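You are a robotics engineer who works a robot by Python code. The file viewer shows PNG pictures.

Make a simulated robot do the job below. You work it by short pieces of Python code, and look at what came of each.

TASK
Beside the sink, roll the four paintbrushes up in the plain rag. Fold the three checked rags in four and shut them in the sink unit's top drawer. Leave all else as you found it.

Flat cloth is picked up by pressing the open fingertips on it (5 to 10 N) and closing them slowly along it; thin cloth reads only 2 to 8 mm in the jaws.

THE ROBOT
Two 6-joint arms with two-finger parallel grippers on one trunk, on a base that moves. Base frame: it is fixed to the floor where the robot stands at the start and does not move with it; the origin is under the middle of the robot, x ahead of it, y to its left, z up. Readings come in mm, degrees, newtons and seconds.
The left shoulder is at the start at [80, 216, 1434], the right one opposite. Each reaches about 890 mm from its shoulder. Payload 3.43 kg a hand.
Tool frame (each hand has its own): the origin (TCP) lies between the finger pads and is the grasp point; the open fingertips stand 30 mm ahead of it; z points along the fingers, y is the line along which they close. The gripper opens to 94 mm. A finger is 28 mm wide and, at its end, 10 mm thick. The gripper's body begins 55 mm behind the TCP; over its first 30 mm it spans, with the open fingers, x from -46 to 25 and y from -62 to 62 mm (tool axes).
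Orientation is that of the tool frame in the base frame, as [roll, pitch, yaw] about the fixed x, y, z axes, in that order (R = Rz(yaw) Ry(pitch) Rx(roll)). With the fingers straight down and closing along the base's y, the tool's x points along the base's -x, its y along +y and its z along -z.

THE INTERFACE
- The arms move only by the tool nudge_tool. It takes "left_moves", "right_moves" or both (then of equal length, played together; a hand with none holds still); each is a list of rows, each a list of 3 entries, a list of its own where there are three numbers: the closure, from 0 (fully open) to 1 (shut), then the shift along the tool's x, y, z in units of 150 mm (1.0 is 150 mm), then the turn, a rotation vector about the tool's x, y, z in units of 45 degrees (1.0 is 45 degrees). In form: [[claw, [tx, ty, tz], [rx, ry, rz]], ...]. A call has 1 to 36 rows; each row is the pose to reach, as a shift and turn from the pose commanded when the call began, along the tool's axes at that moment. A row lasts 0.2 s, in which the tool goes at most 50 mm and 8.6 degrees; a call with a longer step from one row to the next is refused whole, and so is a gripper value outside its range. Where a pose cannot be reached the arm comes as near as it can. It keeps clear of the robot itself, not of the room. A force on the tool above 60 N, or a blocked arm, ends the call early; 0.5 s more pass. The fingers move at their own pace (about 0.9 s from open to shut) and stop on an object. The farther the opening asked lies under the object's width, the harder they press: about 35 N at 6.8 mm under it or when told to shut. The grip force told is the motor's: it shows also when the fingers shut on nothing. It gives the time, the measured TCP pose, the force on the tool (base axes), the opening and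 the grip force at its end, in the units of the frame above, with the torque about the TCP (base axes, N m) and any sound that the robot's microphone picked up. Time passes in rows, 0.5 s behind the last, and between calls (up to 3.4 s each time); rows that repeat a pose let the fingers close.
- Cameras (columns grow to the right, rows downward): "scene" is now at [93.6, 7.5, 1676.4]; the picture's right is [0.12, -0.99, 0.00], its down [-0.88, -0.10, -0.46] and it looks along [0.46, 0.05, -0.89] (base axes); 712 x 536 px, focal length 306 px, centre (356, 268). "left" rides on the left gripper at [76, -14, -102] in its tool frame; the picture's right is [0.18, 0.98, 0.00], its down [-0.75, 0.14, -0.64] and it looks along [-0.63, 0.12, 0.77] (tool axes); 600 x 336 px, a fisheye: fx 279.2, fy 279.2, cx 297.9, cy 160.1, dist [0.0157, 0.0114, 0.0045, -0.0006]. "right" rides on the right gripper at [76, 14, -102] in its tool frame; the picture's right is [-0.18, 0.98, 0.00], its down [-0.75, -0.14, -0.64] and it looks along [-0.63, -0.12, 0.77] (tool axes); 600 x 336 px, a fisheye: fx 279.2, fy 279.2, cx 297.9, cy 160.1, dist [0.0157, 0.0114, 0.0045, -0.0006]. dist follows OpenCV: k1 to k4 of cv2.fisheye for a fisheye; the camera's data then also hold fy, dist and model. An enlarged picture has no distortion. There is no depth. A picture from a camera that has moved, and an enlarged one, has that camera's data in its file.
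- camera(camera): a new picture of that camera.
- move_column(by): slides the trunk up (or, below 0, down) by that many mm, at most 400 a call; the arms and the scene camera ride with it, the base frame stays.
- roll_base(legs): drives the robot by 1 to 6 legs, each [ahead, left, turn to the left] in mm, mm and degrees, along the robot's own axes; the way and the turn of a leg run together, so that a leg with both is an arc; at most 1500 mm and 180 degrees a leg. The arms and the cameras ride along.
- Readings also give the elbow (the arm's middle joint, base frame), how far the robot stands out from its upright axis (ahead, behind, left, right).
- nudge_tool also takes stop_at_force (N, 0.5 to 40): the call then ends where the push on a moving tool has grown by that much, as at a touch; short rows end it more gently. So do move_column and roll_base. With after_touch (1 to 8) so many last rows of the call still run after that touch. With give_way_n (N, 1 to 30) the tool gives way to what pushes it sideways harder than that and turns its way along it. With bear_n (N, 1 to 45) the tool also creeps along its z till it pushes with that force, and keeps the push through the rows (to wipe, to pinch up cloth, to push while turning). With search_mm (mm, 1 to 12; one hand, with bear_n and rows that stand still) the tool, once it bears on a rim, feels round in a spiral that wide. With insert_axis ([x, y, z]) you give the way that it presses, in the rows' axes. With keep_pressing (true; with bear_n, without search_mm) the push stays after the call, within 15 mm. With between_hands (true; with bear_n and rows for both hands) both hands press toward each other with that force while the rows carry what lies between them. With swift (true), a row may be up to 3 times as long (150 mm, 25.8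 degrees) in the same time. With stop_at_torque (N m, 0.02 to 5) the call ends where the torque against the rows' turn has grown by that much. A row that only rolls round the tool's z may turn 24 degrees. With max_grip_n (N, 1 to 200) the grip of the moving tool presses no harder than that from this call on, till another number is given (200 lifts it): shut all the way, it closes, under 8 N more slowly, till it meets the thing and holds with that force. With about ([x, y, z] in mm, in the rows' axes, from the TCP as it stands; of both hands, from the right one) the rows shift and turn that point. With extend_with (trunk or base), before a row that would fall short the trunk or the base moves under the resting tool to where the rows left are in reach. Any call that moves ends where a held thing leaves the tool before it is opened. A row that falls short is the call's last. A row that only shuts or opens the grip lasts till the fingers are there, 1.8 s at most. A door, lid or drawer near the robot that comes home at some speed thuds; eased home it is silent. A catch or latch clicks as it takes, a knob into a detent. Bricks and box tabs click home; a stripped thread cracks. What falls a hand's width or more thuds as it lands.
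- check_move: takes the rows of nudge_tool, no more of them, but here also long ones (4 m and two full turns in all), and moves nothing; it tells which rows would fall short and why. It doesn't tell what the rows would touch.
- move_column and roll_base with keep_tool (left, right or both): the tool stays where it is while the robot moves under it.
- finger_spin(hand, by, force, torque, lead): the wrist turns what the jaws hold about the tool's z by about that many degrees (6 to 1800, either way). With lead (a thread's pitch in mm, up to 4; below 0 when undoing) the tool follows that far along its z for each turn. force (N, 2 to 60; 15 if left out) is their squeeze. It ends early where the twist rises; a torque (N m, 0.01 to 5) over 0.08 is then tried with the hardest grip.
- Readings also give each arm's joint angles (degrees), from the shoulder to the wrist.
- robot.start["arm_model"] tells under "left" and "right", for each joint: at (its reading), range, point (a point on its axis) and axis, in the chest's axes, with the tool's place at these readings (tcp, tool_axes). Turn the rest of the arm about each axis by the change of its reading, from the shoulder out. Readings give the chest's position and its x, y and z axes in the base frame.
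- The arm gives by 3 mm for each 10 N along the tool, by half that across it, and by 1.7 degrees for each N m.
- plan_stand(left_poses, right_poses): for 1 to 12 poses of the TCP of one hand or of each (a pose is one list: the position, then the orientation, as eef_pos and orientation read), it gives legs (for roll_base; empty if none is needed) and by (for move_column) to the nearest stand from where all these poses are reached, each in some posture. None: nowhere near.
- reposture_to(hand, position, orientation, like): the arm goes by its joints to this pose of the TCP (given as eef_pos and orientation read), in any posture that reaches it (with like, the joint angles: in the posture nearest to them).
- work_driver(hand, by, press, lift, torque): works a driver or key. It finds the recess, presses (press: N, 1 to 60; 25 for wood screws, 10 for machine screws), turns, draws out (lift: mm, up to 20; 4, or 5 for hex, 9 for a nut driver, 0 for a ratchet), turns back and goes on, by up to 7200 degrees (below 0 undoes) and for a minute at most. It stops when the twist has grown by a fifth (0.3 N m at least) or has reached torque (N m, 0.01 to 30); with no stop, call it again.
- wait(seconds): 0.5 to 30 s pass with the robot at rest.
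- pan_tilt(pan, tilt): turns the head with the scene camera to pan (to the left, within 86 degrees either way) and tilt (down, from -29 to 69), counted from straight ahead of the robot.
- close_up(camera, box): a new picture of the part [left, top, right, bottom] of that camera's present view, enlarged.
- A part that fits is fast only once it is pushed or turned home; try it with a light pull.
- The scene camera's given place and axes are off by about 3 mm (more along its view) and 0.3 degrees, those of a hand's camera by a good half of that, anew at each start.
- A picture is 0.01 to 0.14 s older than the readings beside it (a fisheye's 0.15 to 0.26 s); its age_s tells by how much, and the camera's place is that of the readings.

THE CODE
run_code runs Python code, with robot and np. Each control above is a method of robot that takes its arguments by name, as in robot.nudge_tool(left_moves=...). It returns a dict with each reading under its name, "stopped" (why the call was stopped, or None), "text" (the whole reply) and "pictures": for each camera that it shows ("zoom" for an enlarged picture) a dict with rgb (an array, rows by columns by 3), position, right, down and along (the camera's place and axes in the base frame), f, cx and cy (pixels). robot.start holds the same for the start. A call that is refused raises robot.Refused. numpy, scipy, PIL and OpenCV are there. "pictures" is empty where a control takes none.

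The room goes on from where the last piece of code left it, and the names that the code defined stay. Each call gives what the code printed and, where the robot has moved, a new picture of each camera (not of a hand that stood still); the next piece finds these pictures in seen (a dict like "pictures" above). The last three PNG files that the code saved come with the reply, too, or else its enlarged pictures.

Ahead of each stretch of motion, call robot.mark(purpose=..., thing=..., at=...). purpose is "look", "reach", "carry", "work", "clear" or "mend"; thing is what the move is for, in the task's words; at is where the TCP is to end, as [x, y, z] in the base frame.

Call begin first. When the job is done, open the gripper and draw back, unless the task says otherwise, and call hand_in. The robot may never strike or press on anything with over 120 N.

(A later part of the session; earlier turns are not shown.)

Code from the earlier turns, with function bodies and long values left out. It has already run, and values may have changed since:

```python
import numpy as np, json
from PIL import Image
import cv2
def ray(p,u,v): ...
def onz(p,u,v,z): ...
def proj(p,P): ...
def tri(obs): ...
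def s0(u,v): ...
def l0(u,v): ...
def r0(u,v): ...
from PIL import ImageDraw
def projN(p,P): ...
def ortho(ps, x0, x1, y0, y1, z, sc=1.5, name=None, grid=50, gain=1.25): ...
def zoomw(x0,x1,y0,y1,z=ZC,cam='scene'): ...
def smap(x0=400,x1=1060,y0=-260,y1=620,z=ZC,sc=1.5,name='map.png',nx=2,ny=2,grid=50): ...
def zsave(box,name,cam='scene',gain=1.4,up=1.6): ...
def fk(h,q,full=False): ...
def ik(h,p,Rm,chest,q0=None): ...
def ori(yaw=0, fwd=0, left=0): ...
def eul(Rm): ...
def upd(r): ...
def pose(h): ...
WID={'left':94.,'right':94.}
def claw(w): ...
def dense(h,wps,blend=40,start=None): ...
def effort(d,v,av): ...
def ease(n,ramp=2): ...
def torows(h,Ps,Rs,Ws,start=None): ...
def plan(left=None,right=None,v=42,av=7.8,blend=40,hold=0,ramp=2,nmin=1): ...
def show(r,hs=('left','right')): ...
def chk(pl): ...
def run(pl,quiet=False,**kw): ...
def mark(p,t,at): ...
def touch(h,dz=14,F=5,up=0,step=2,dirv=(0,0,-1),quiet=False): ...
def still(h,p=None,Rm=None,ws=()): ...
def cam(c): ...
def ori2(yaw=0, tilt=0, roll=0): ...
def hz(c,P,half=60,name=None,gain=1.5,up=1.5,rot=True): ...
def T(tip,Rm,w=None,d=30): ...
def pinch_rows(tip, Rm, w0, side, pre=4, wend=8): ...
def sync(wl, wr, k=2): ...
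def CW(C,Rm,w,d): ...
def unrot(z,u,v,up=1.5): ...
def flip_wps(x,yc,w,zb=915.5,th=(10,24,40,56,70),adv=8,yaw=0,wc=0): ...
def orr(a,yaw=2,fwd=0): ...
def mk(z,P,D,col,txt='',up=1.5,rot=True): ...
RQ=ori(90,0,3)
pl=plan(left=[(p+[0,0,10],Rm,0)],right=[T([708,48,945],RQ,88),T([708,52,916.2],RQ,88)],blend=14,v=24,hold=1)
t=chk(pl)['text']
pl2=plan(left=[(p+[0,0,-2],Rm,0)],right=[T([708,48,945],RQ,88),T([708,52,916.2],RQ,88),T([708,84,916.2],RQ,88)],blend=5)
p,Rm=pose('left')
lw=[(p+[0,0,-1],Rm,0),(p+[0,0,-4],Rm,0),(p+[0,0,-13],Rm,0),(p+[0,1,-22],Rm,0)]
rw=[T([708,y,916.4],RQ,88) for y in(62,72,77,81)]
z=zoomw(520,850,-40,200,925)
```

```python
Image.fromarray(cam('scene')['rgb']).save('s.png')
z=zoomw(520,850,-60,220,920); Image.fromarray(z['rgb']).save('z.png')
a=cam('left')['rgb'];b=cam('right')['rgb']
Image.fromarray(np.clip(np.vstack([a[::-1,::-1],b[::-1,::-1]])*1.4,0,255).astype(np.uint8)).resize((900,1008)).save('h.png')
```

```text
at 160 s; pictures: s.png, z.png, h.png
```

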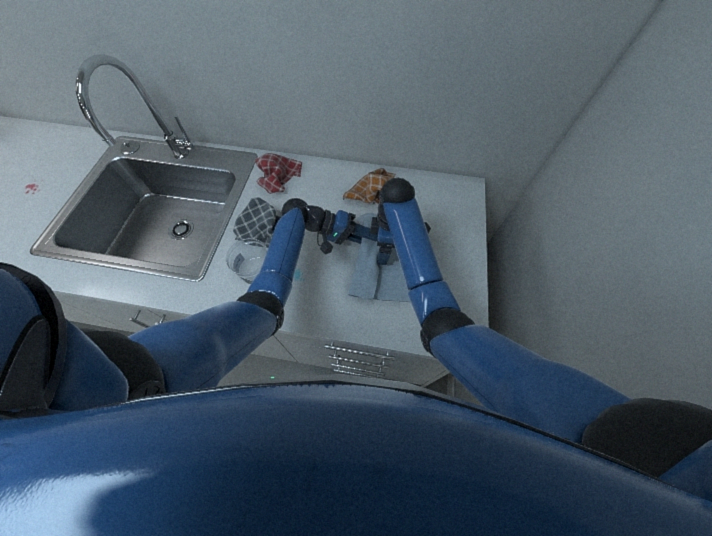

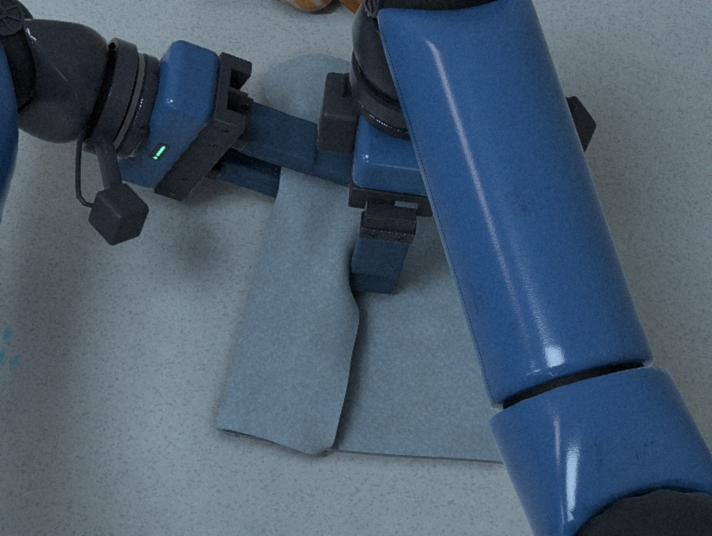

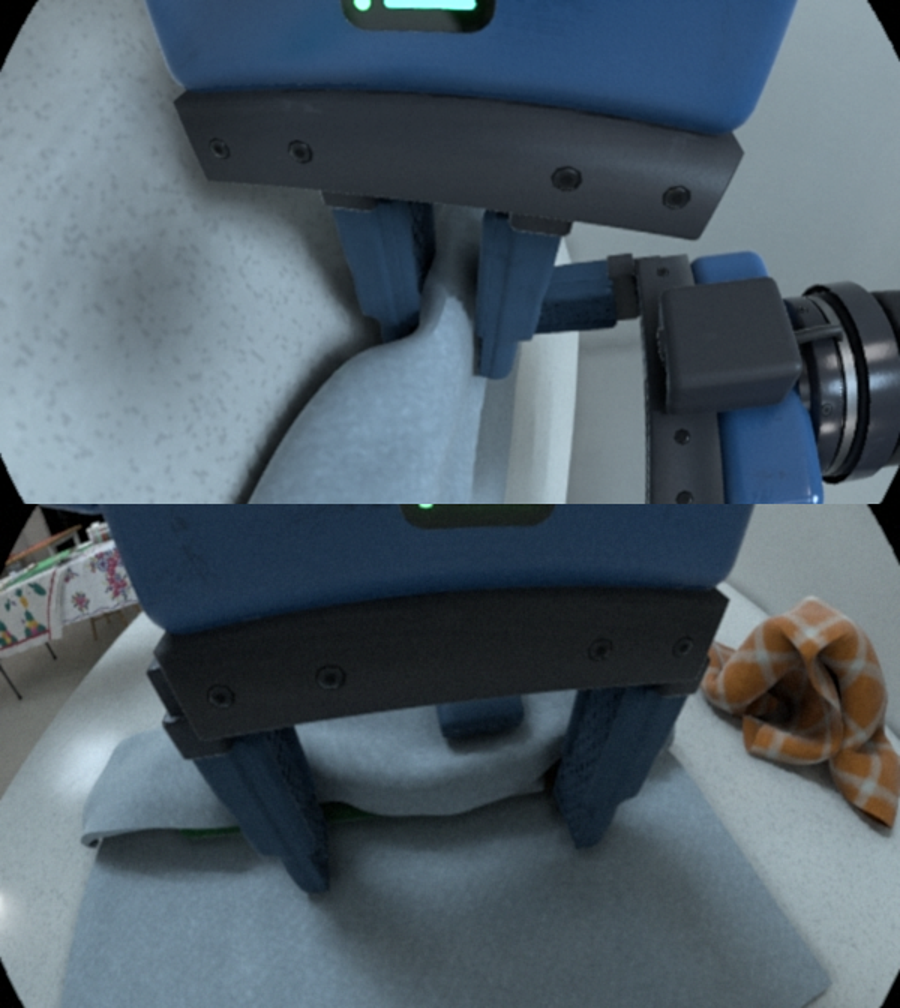

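```python
def lowf(yo,zo,lean,w,x=724):
    # pose from outer tip corner of the tool +y finger
    Rm=orr(lean); tip=np.array([x,yo,zo])-(w/2+10)*Rm[:,1]
    return T(tip,Rm,w)
pr,Rr=pose('right')
wl=[lowf(116.5,916,-62,21),lowf(117,913.5,-58,28),lowf(119,913,-57,33),lowf(130,913,-56,36),lowf(145,913,-55,40),lowf(165,915,-52,46),lowf(200,930,-45,56,712),lowf(240,945,-38,66,700)]
wr=[(pr+[0,-.5,-2.5],Rr,88)]*8
pl=sync(wl,wr,3)
print(chk(pl)['text'])
for w in wl: print(np.round(w[0],1))
```

```text
every row is in reach
[723.4 133.4 948.2]
[723.6 129.7 949.8]
[723.6 129.7 951.6]
[723.7 139.2 953. ]
[723.7 152.4 954.8]
[723.9 168.3 959.5]
[712.2 194.3 978.1]
[700.5 224.6 995.1]
at 160 s; pictures: scene
```

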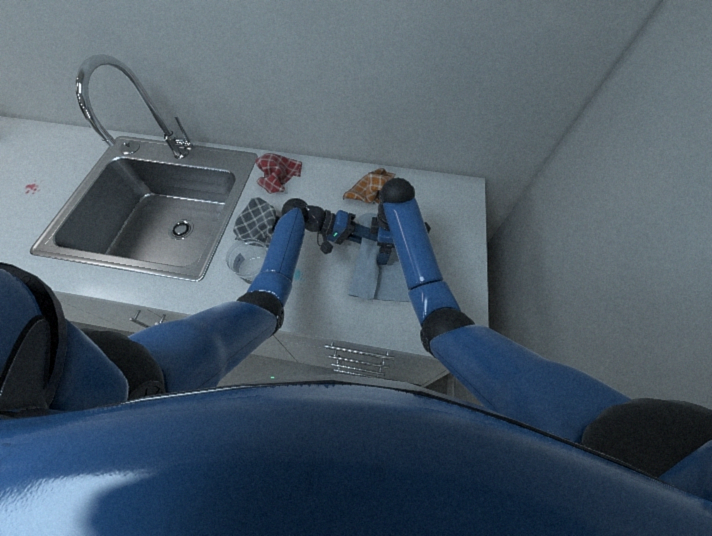

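```python
mark('clear','plain rag',list(wl[-1][0]))
r=run(pl)
z=zoomw(520,850,-60,220,920); Image.fromarray(z['rgb']).save('z.png')
```

```text
left: p=[698.9 225.2 994.3] z_axis=[  2. -62. -79.] y_axis=[ -3.  79. -62.] F=[0.9, 0.7, -1.3] w=65.7 g=0.1 q=[   4.   19.    0.   88.   39. -104.    9.]
 right: p=[708.7  78.6 944.6] z_axis=[  -0.    6. -100.] y_axis=[-100.   -0.    0.] F=[-0.2, 1.7, 2.2] w=87.1 g=0.0 q=[ -21.   26.    0.   74.    3. -100.  -69.]
  > left joints allow a turn about the tool's z of: [180.0, -160.0]
  > right joints allow a turn about the tool's z of: [240.0, -100.0]
at 165 s; pictures: scene, left, z.png
```

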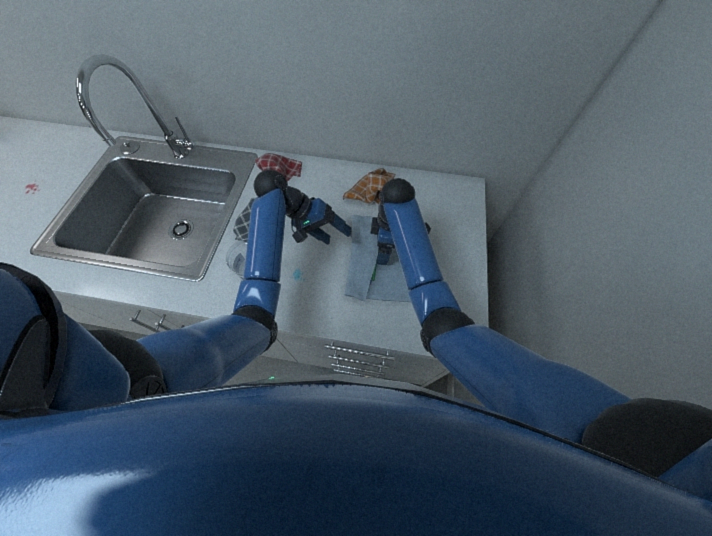

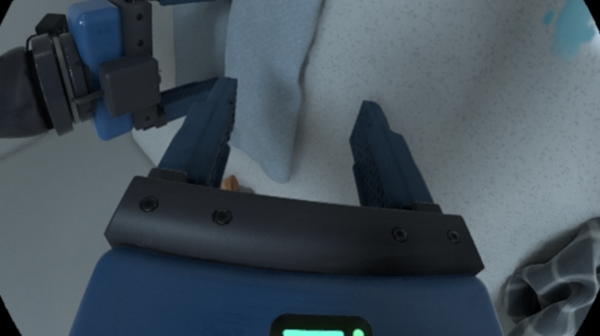

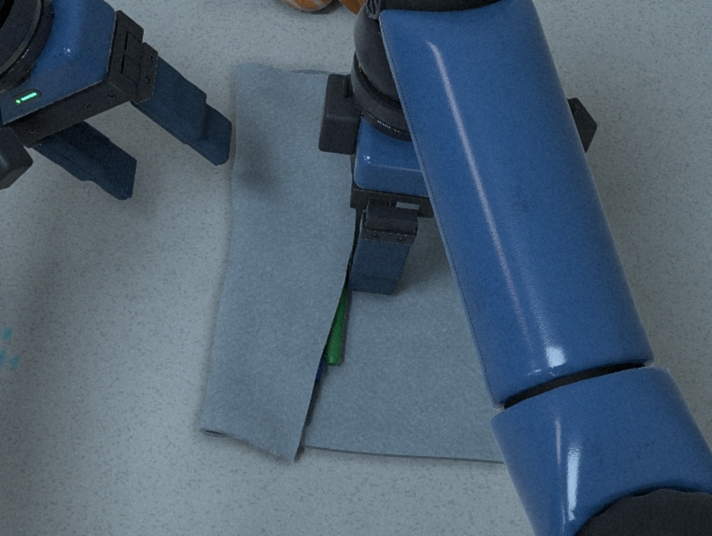

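```python
z=zoomw(520,850,-60,220,920)
ortho([z],520,850,-60,220,922,3,'m.png',grid=20,gain=1.4)
a=cam('left')['rgb'];b=cam('right')['rgb']
Image.fromarray(np.clip(np.vstack([a[::-1,::-1],b[::-1,::-1]])*1.6,0,255).astype(np.uint8)).resize((1050,1176)).save('h.png')
```

```text
at 165 s; pictures: m.png, h.png
```

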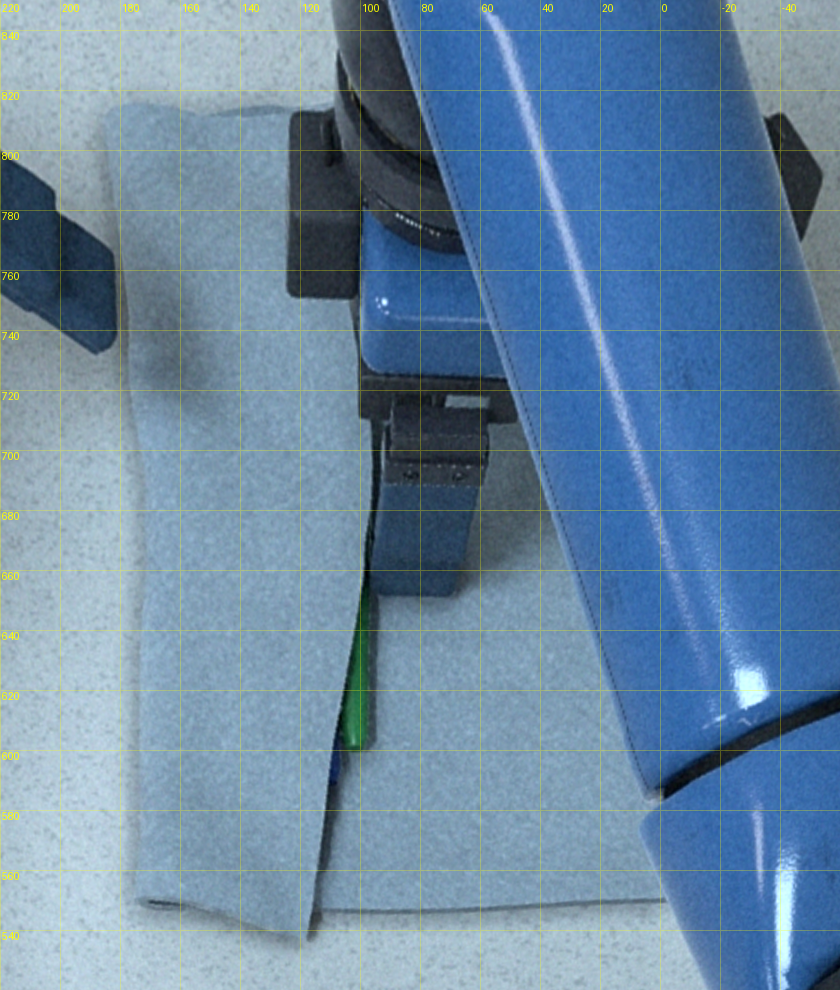

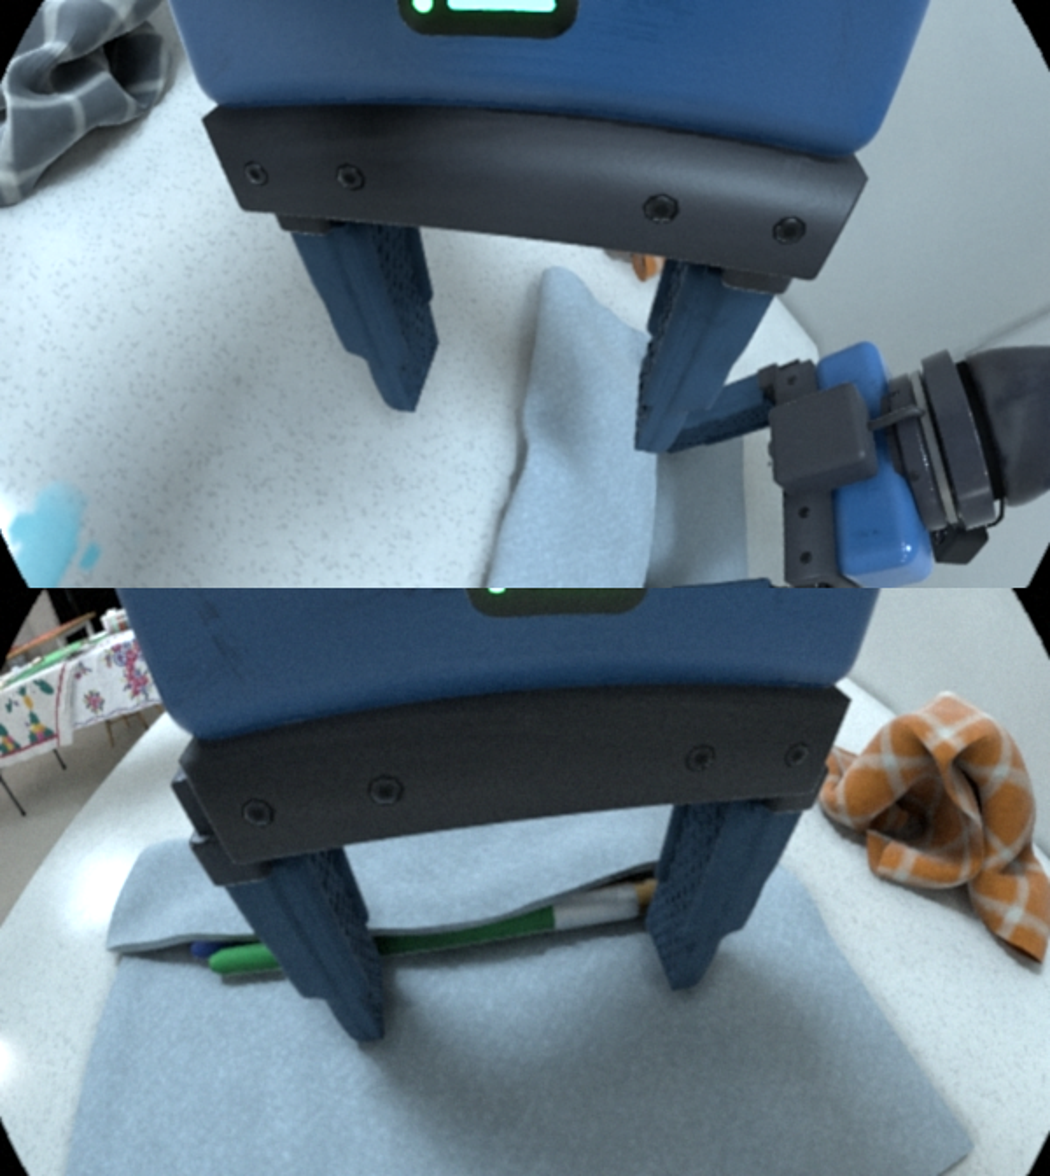

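```python
RP=ori(90,1,0)
wr=[T([708,76,925],Rr,88),T([700,78,944],Rr,88),T([680,115,946],RP,88),T([676,130,938],RP,88),T([676,130,927.2],RP,88)]
plA=plan(right=wr,left=[T([695,245,965],orr(-25),80)],v=16,blend=10)
n=len(plA['right'][0]); print(n)
Ps=[T([676,130-7*(i+1),927.2],RP)[0] for i in range(10)]
Pe=[T([676,60,933],RP)[0],T([678,54,943],RP)[0],T([682,38,950],RP)[0],T([686,18,950],RP)[0],T([688,2,946],RP)[0],T([688,-6,940],RP)[0]]
R_=plA['right']; L_=plA['left']
k=1+len(Ps)+len(Pe)
pl={'right':(R_[0]+[R_[0][-1]]+Ps+Pe,R_[1]+[RP]*k,R_[2]+[88.]*k),'left':(L_[0]+[L_[0][-1]]*k,L_[1]+[L_[1][-1]]*k,L_[2]+[80.]*k)}
print(len(pl['right'][0]),chk(pl)['text'])
```

```text
8
25 every row is in reach
at 165 s; pictures: scene
```

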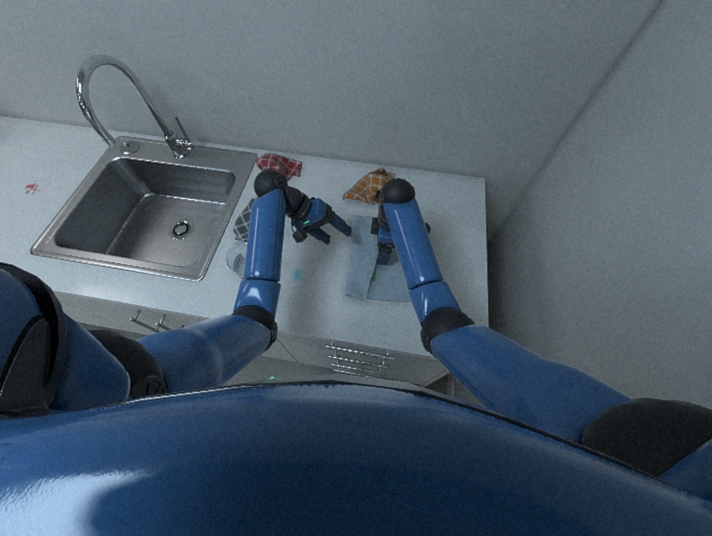

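```python
mark('work','plain rag',list(Pe[-1]))
r=run(pl)
def views(x0=520,x1=850,y0=-60,y1=220,zz=922,g=1.5):
    z=zoomw(x0,x1,y0,y1,zz)
    ortho([z],x0,x1,y0,y1,zz,3,'m.png',grid=20,gain=1.4)
    a=cam('left')['rgb'];b=cam('right')['rgb']
    Image.fromarray(np.clip(np.vstack([a[::-1,::-1],b[::-1,::-1]])*g,0,255).astype(np.uint8)).resize((1050,1176),Image.BICUBIC).save('h.png')
views()
```

```text
right: p=[686.6  -5.9 969.2] z_axis=[   2.   -0. -100.] y_axis=[-100.    1.   -2.] F=[-1.0, 0.8, -0.6] w=87.1 g=0.1 q=[ -14.   19.    0.   90.   -0. -108.  -76.]
 left: p=[695.2 256.8 992.5] z_axis=[  1. -42. -91.] y_axis=[ -3.  91. -42.] F=[-0.5, -1.4, -1.6] w=79.7 g=0.0 q=[   4.   19.    0.   91.   26. -109.    8.]
  > left joints allow a turn about the tool's z of: [180.0, -160.0]
  > right joints allow a turn about the tool's z of: [240.0, -90.0]
at 171 s; pictures: scene, right, left, m.png, h.png
```

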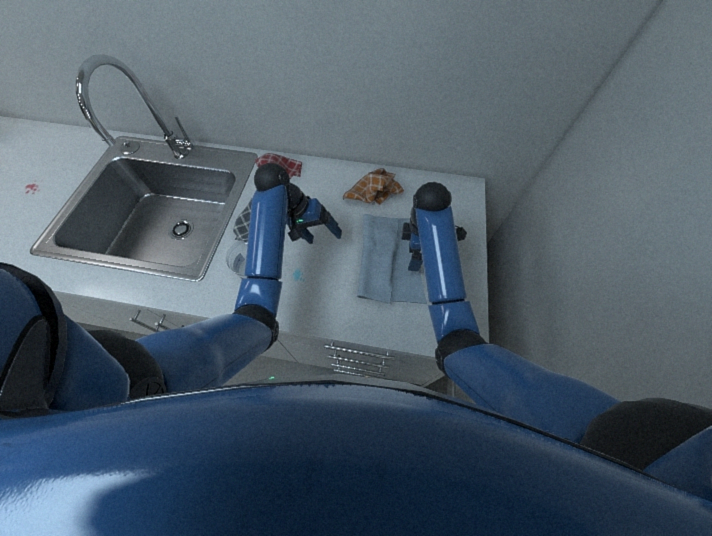

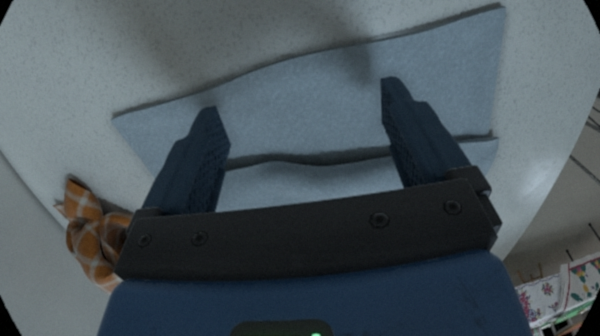

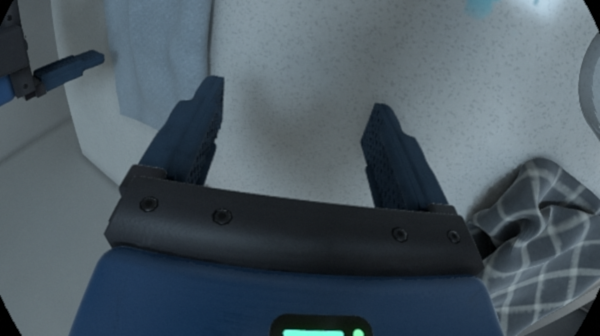

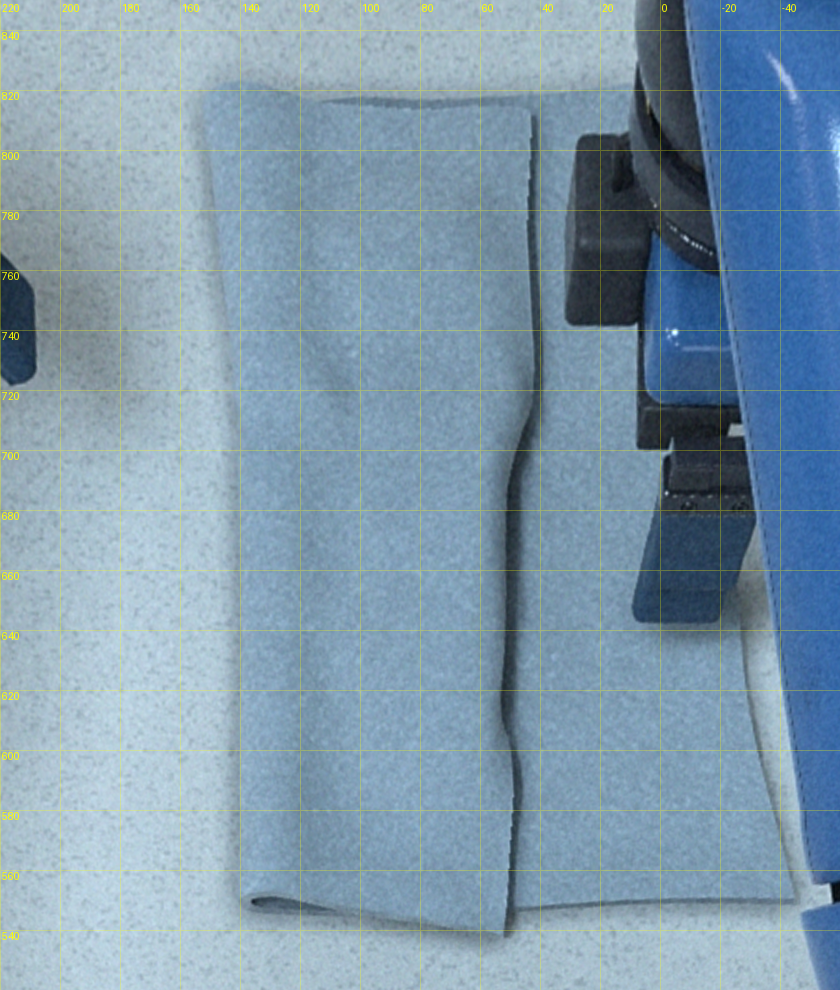

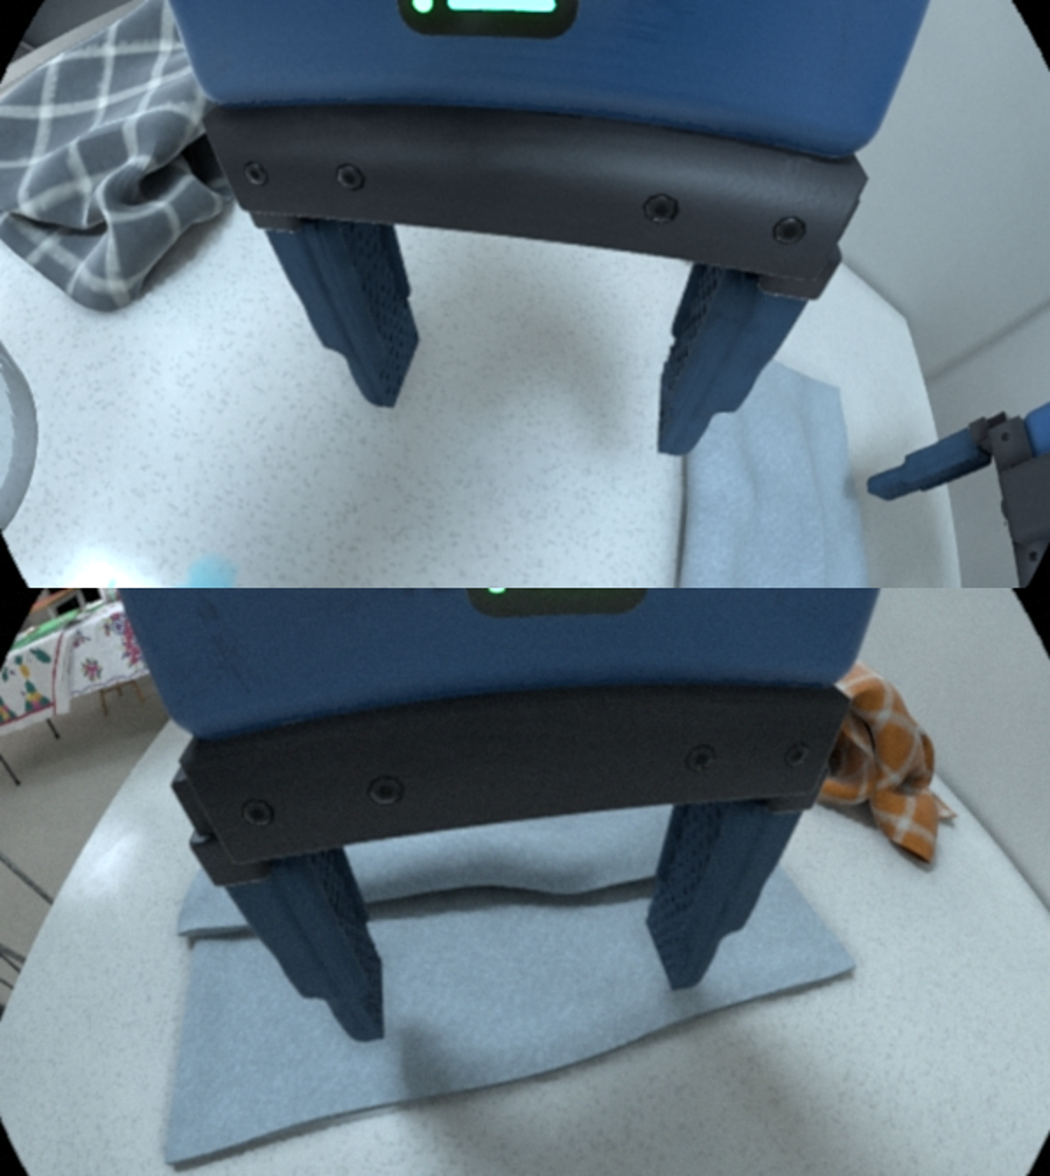

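```python
def enh(x0,x1,y0,y1,zz=925,name='e.png',n=6,sc=3):
    acc=0
    for i in range(n):
        z=zoomw(x0,x1,y0,y1,zz); acc=acc+ortho([z],x0,x1,y0,y1,zz,sc,None).astype(float)
    g=acc.mean(-1)/n
    g=cv2.GaussianBlur(g,(0,0),sigmaX=3,sigmaY=9)
    c=g[g.shape[0]//4:-g.shape[0]//4,g.shape[1]//3:-g.shape[1]//3]; lo,hi=np.percentile(c,[3,99.5])
    im=np.clip((g-lo)/(hi-lo)*200+25,0,255).astype(np.uint8)
    I=Image.fromarray(im).convert('RGB'); D=ImageDraw.Draw(I)
    for y in range(int(np.ceil(y0/10))*10,int(y1)+1,10):
        D.line([((y1-y)*sc,0),((y1-y)*sc,15)],fill=(255,0,0)); D.text(((y1-y)*sc+2,16),str(y),fill=(255,0,0))
    for x in range(int(np.ceil(x0/20))*20,int(x1)+1,20): D.text((2,(x1-x)*sc),str(x),fill=(255,0,0))
    I.save(name); return g
g=enh(530,830,20,170)
z=hz('right',[670,50,920],half=90,name='zr.png',gain=2.2)
z=hz('left',[700,90,925],half=80,name='zl.png',gain=1.8)
```

```text
at 175 s; pictures: e.png, zr.png, zl.png
```

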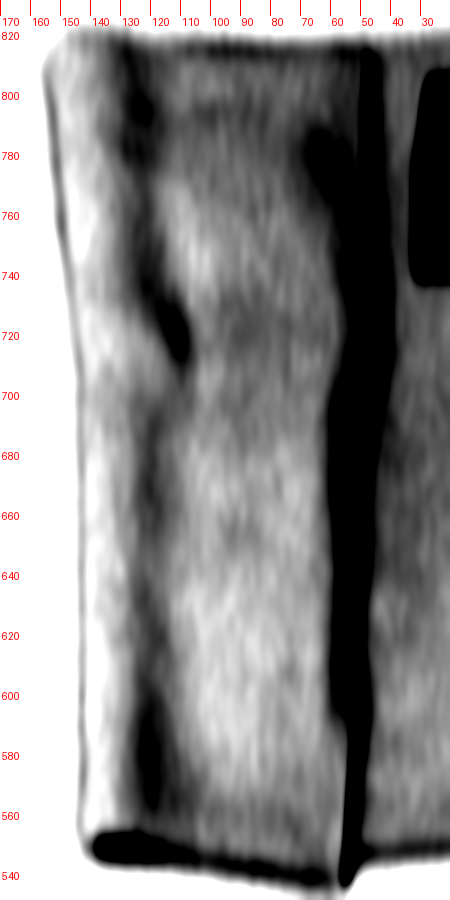

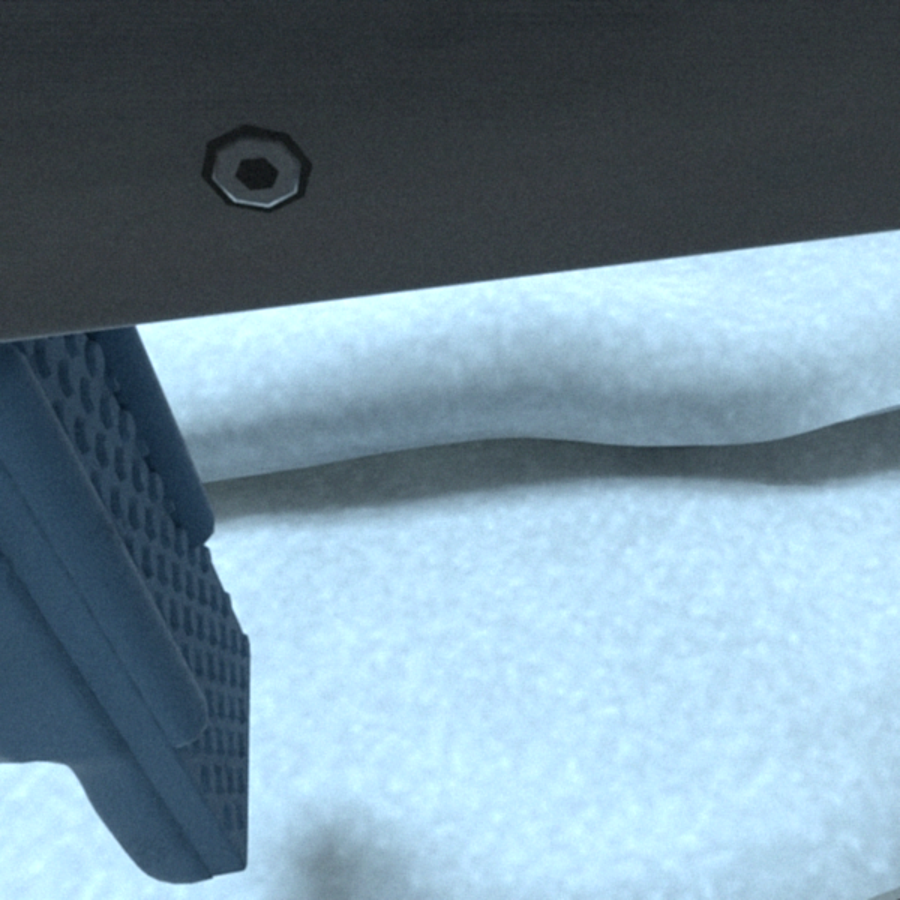

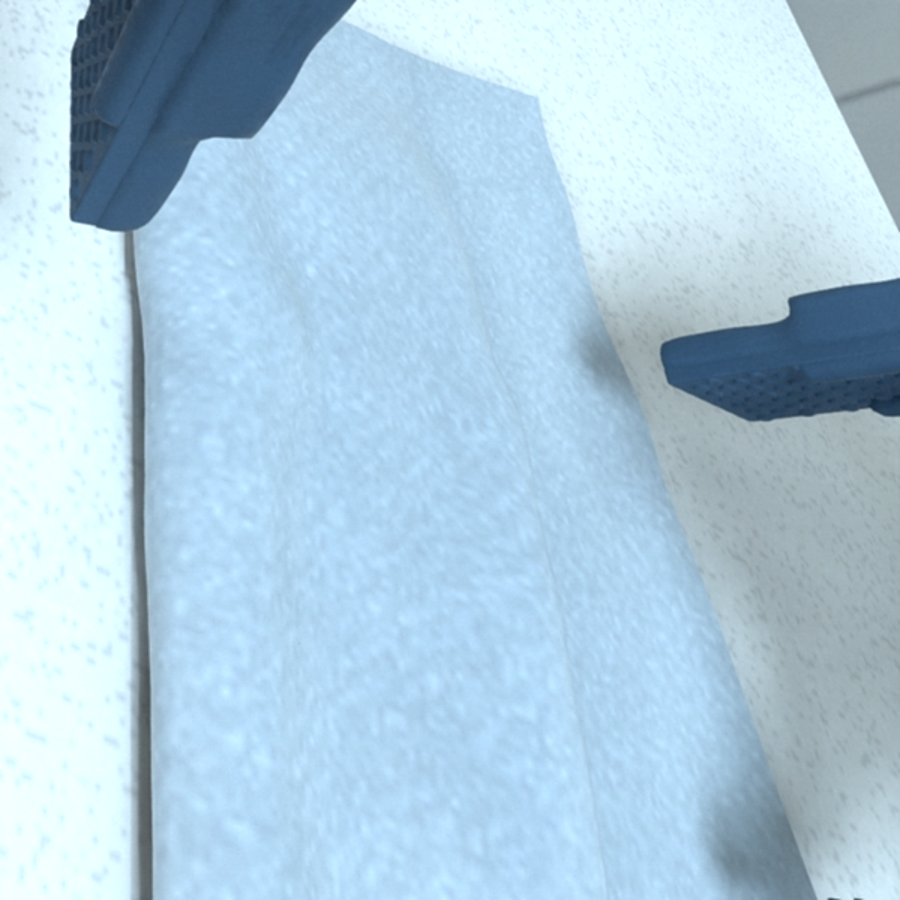

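```python
RQ2=ori(90,0,2)
Ps=[T([688,2,932],RP)[0],T([689,12,922],RP)[0],T([689,22,917],RQ2)[0]]+[T([689,y,916.0],RQ2)[0] for y in np.arange(30,107,7.5)]
pl={'right':(Ps,[RP,RP]+[RQ2]*(len(Ps)-2),[88.]*len(Ps))}
print(chk(pl)['text'],Ps[-1])
mark('work','plain rag',list(Ps[-1]))
r=run(pl)
views()
```

```text
every row is in reach [689. 104. 946.]
 right: p=[688.9 104.9 946.4] z_axis=[   0.    3. -100.] y_axis=[-100.   -0.   -0.] F=[-1.4, -0.5, -0.3] w=87.1 g=0.0 q=[ -25.   25.    0.   77.    2. -101.  -65.]
  > right joints allow a turn about the tool's z of: [230.0, -100.0]
at 178 s; pictures: scene, right, m.png, h.png
```

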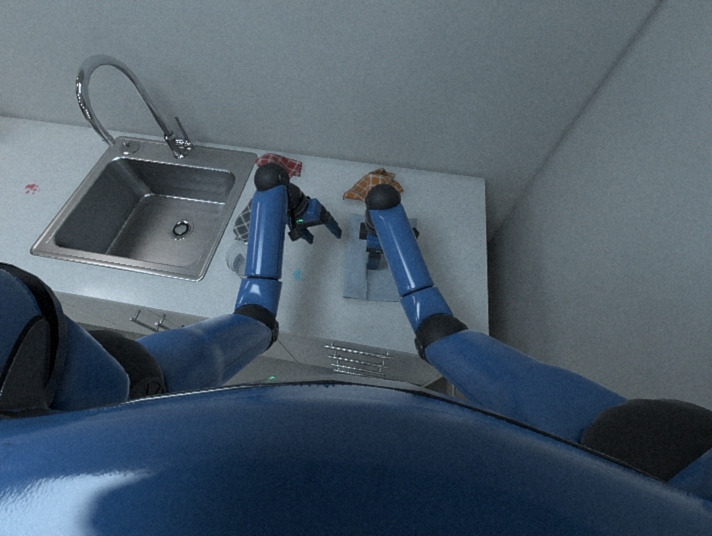

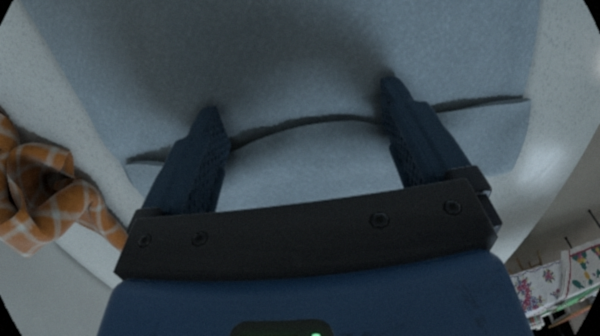

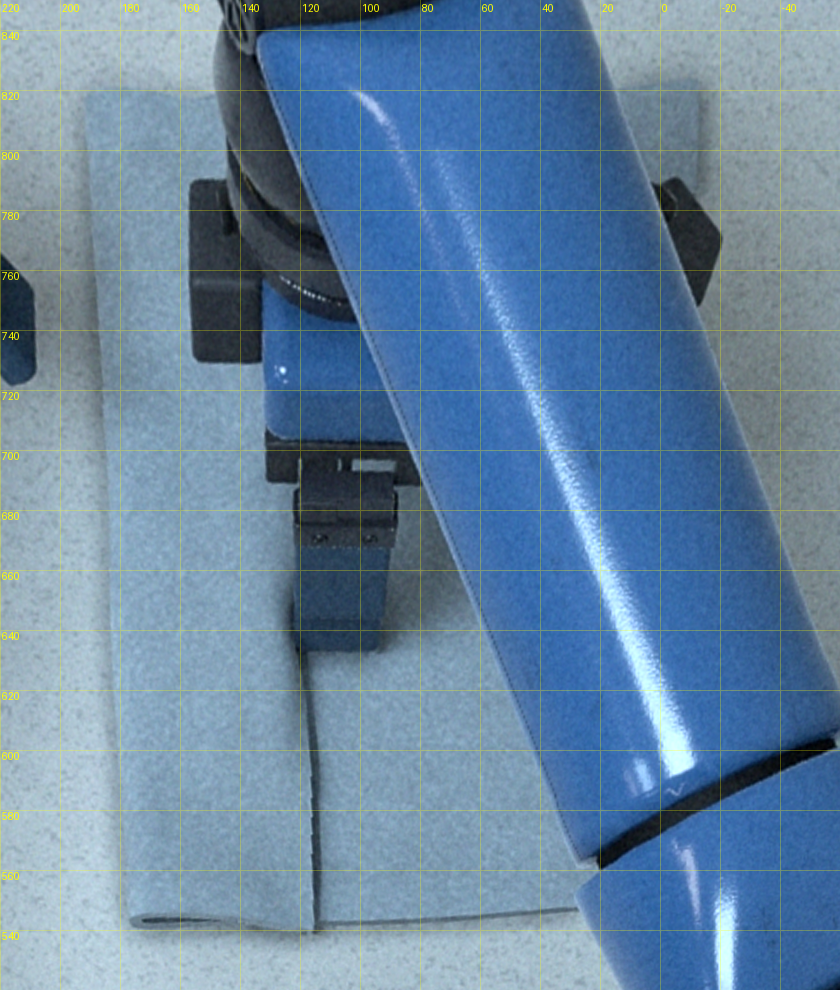

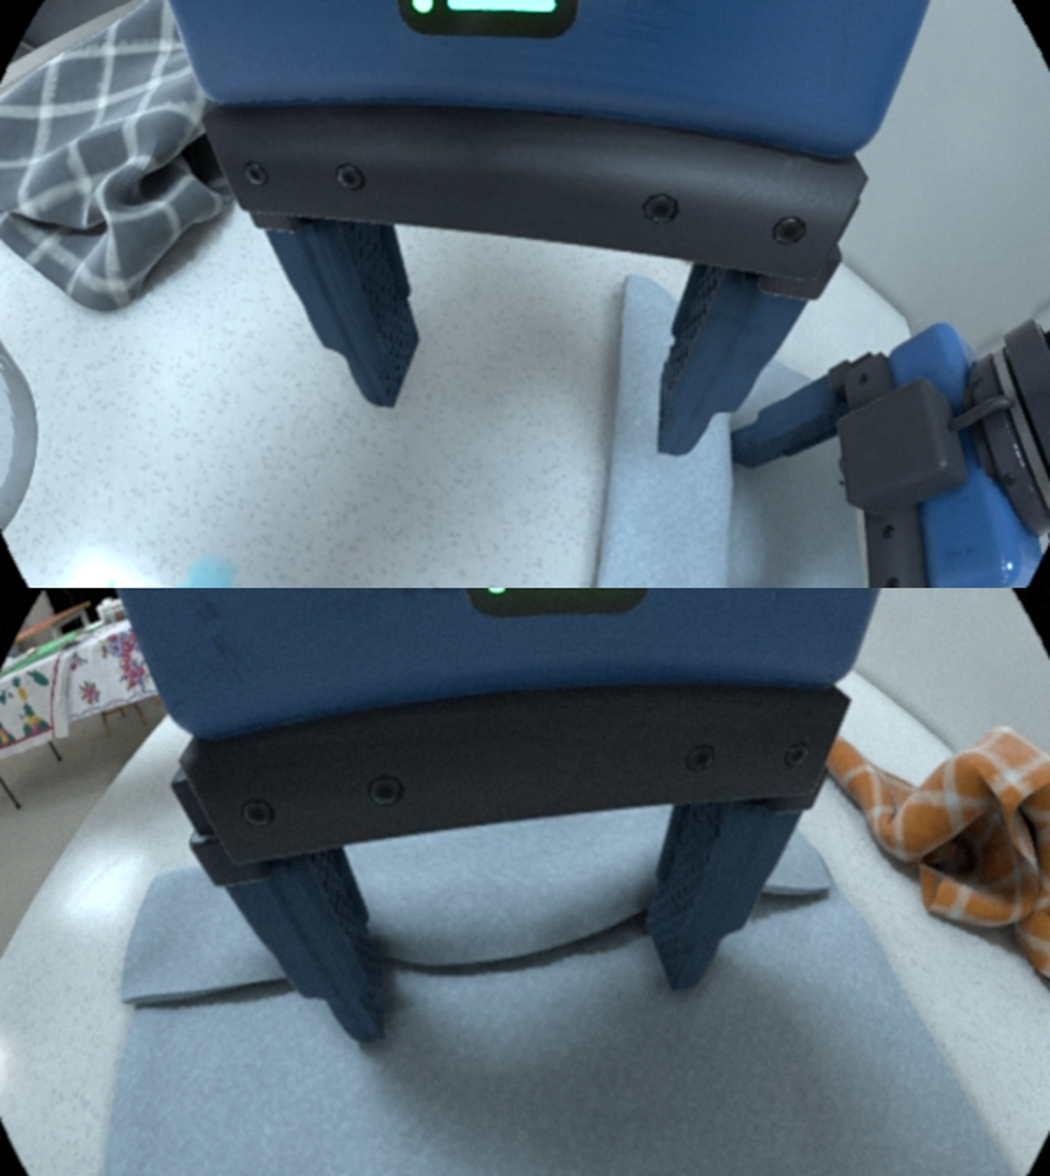

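```python
g=enh(530,830,90,210,n=8)
z=hz('left',[680,160,922],half=70,name='zl.png',gain=1.4)
z=zoomw(530,640,100,200,920); Image.fromarray(np.clip(z['rgb']*1.6,0,255).astype(np.uint8)).save('z.png')
import matplotlib
```

```text
Traceback (most recent call last):
  File "code75", line 4, in <module>
    import matplotlib
ModuleNotFoundError: No module named 'matplotlib'
at 178 s; pictures: e.png, zl.png, z.png
```

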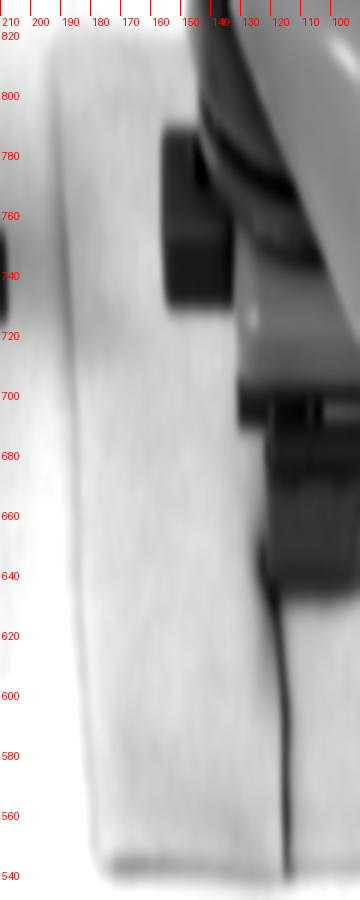

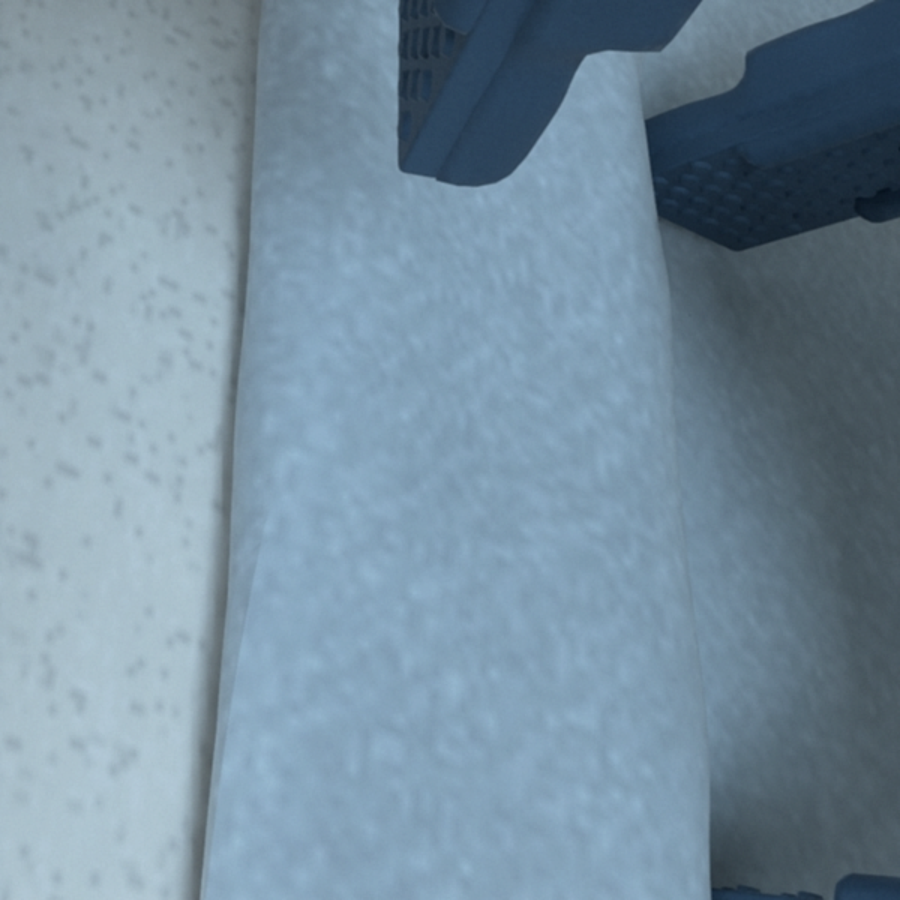

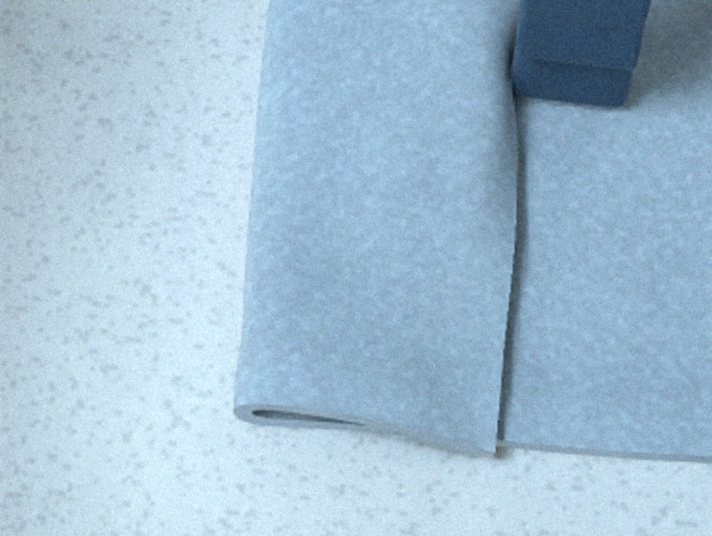

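```python
wr=[T([689,100,920],RQ2,88),T([688,99,944],RQ2,88),T([684,140,947],RP,88),T([680,165,939],RP,88),T([680,165,927.2],RP,88)]
plA=plan(right=wr,left=[T([700,300,990],orr(-22,fwd=8),80)],v=17,blend=10)
R_=plA['right']; L_=plA['left']
Ps=[T([680,165-7*(i+1),927.2+0.15*i],RP)[0] for i in range(9)]
k=1+len(Ps)
pl={'right':(R_[0]+[R_[0][-1]]+Ps,R_[1]+[RP]*k,R_[2]+[88.]*k),'left':(L_[0]+[L_[0][-1]]*k,L_[1]+[L_[1][-1]]*k,L_[2]+[80.]*k)}
t=chk(pl)['text']; print(len(pl['right'][0]),t)
if 'every row' in t:
    mark('work','plain rag',list(Ps[-1]))
    r=run(pl); views()
```

```text
18 every row is in reach
 right: p=[679.7 101.7 959.6] z_axis=[   2.    1. -100.] y_axis=[-100.    0.   -2.] F=[0.2, 1.3, 3.0] w=87.1 g=0.1 q=[ -26.   24.    0.   81.   -0. -104.  -64.]
 left: p=[ 695.3  310.8 1017.9] z_axis=[ 15. -36. -92.] y_axis=[ -3.  93. -37.] F=[0.5, -1.8, -0.4] w=79.7 g=0.0 q=[   9.   17.    0.  100.   24. -109.    4.]
  > left joints allow a turn about the tool's z of: [170.0, -160.0]
  > right joints allow a turn about the tool's z of: [230.0, -100.0]
at 182 s; pictures: scene, right, left, m.png, h.png
```

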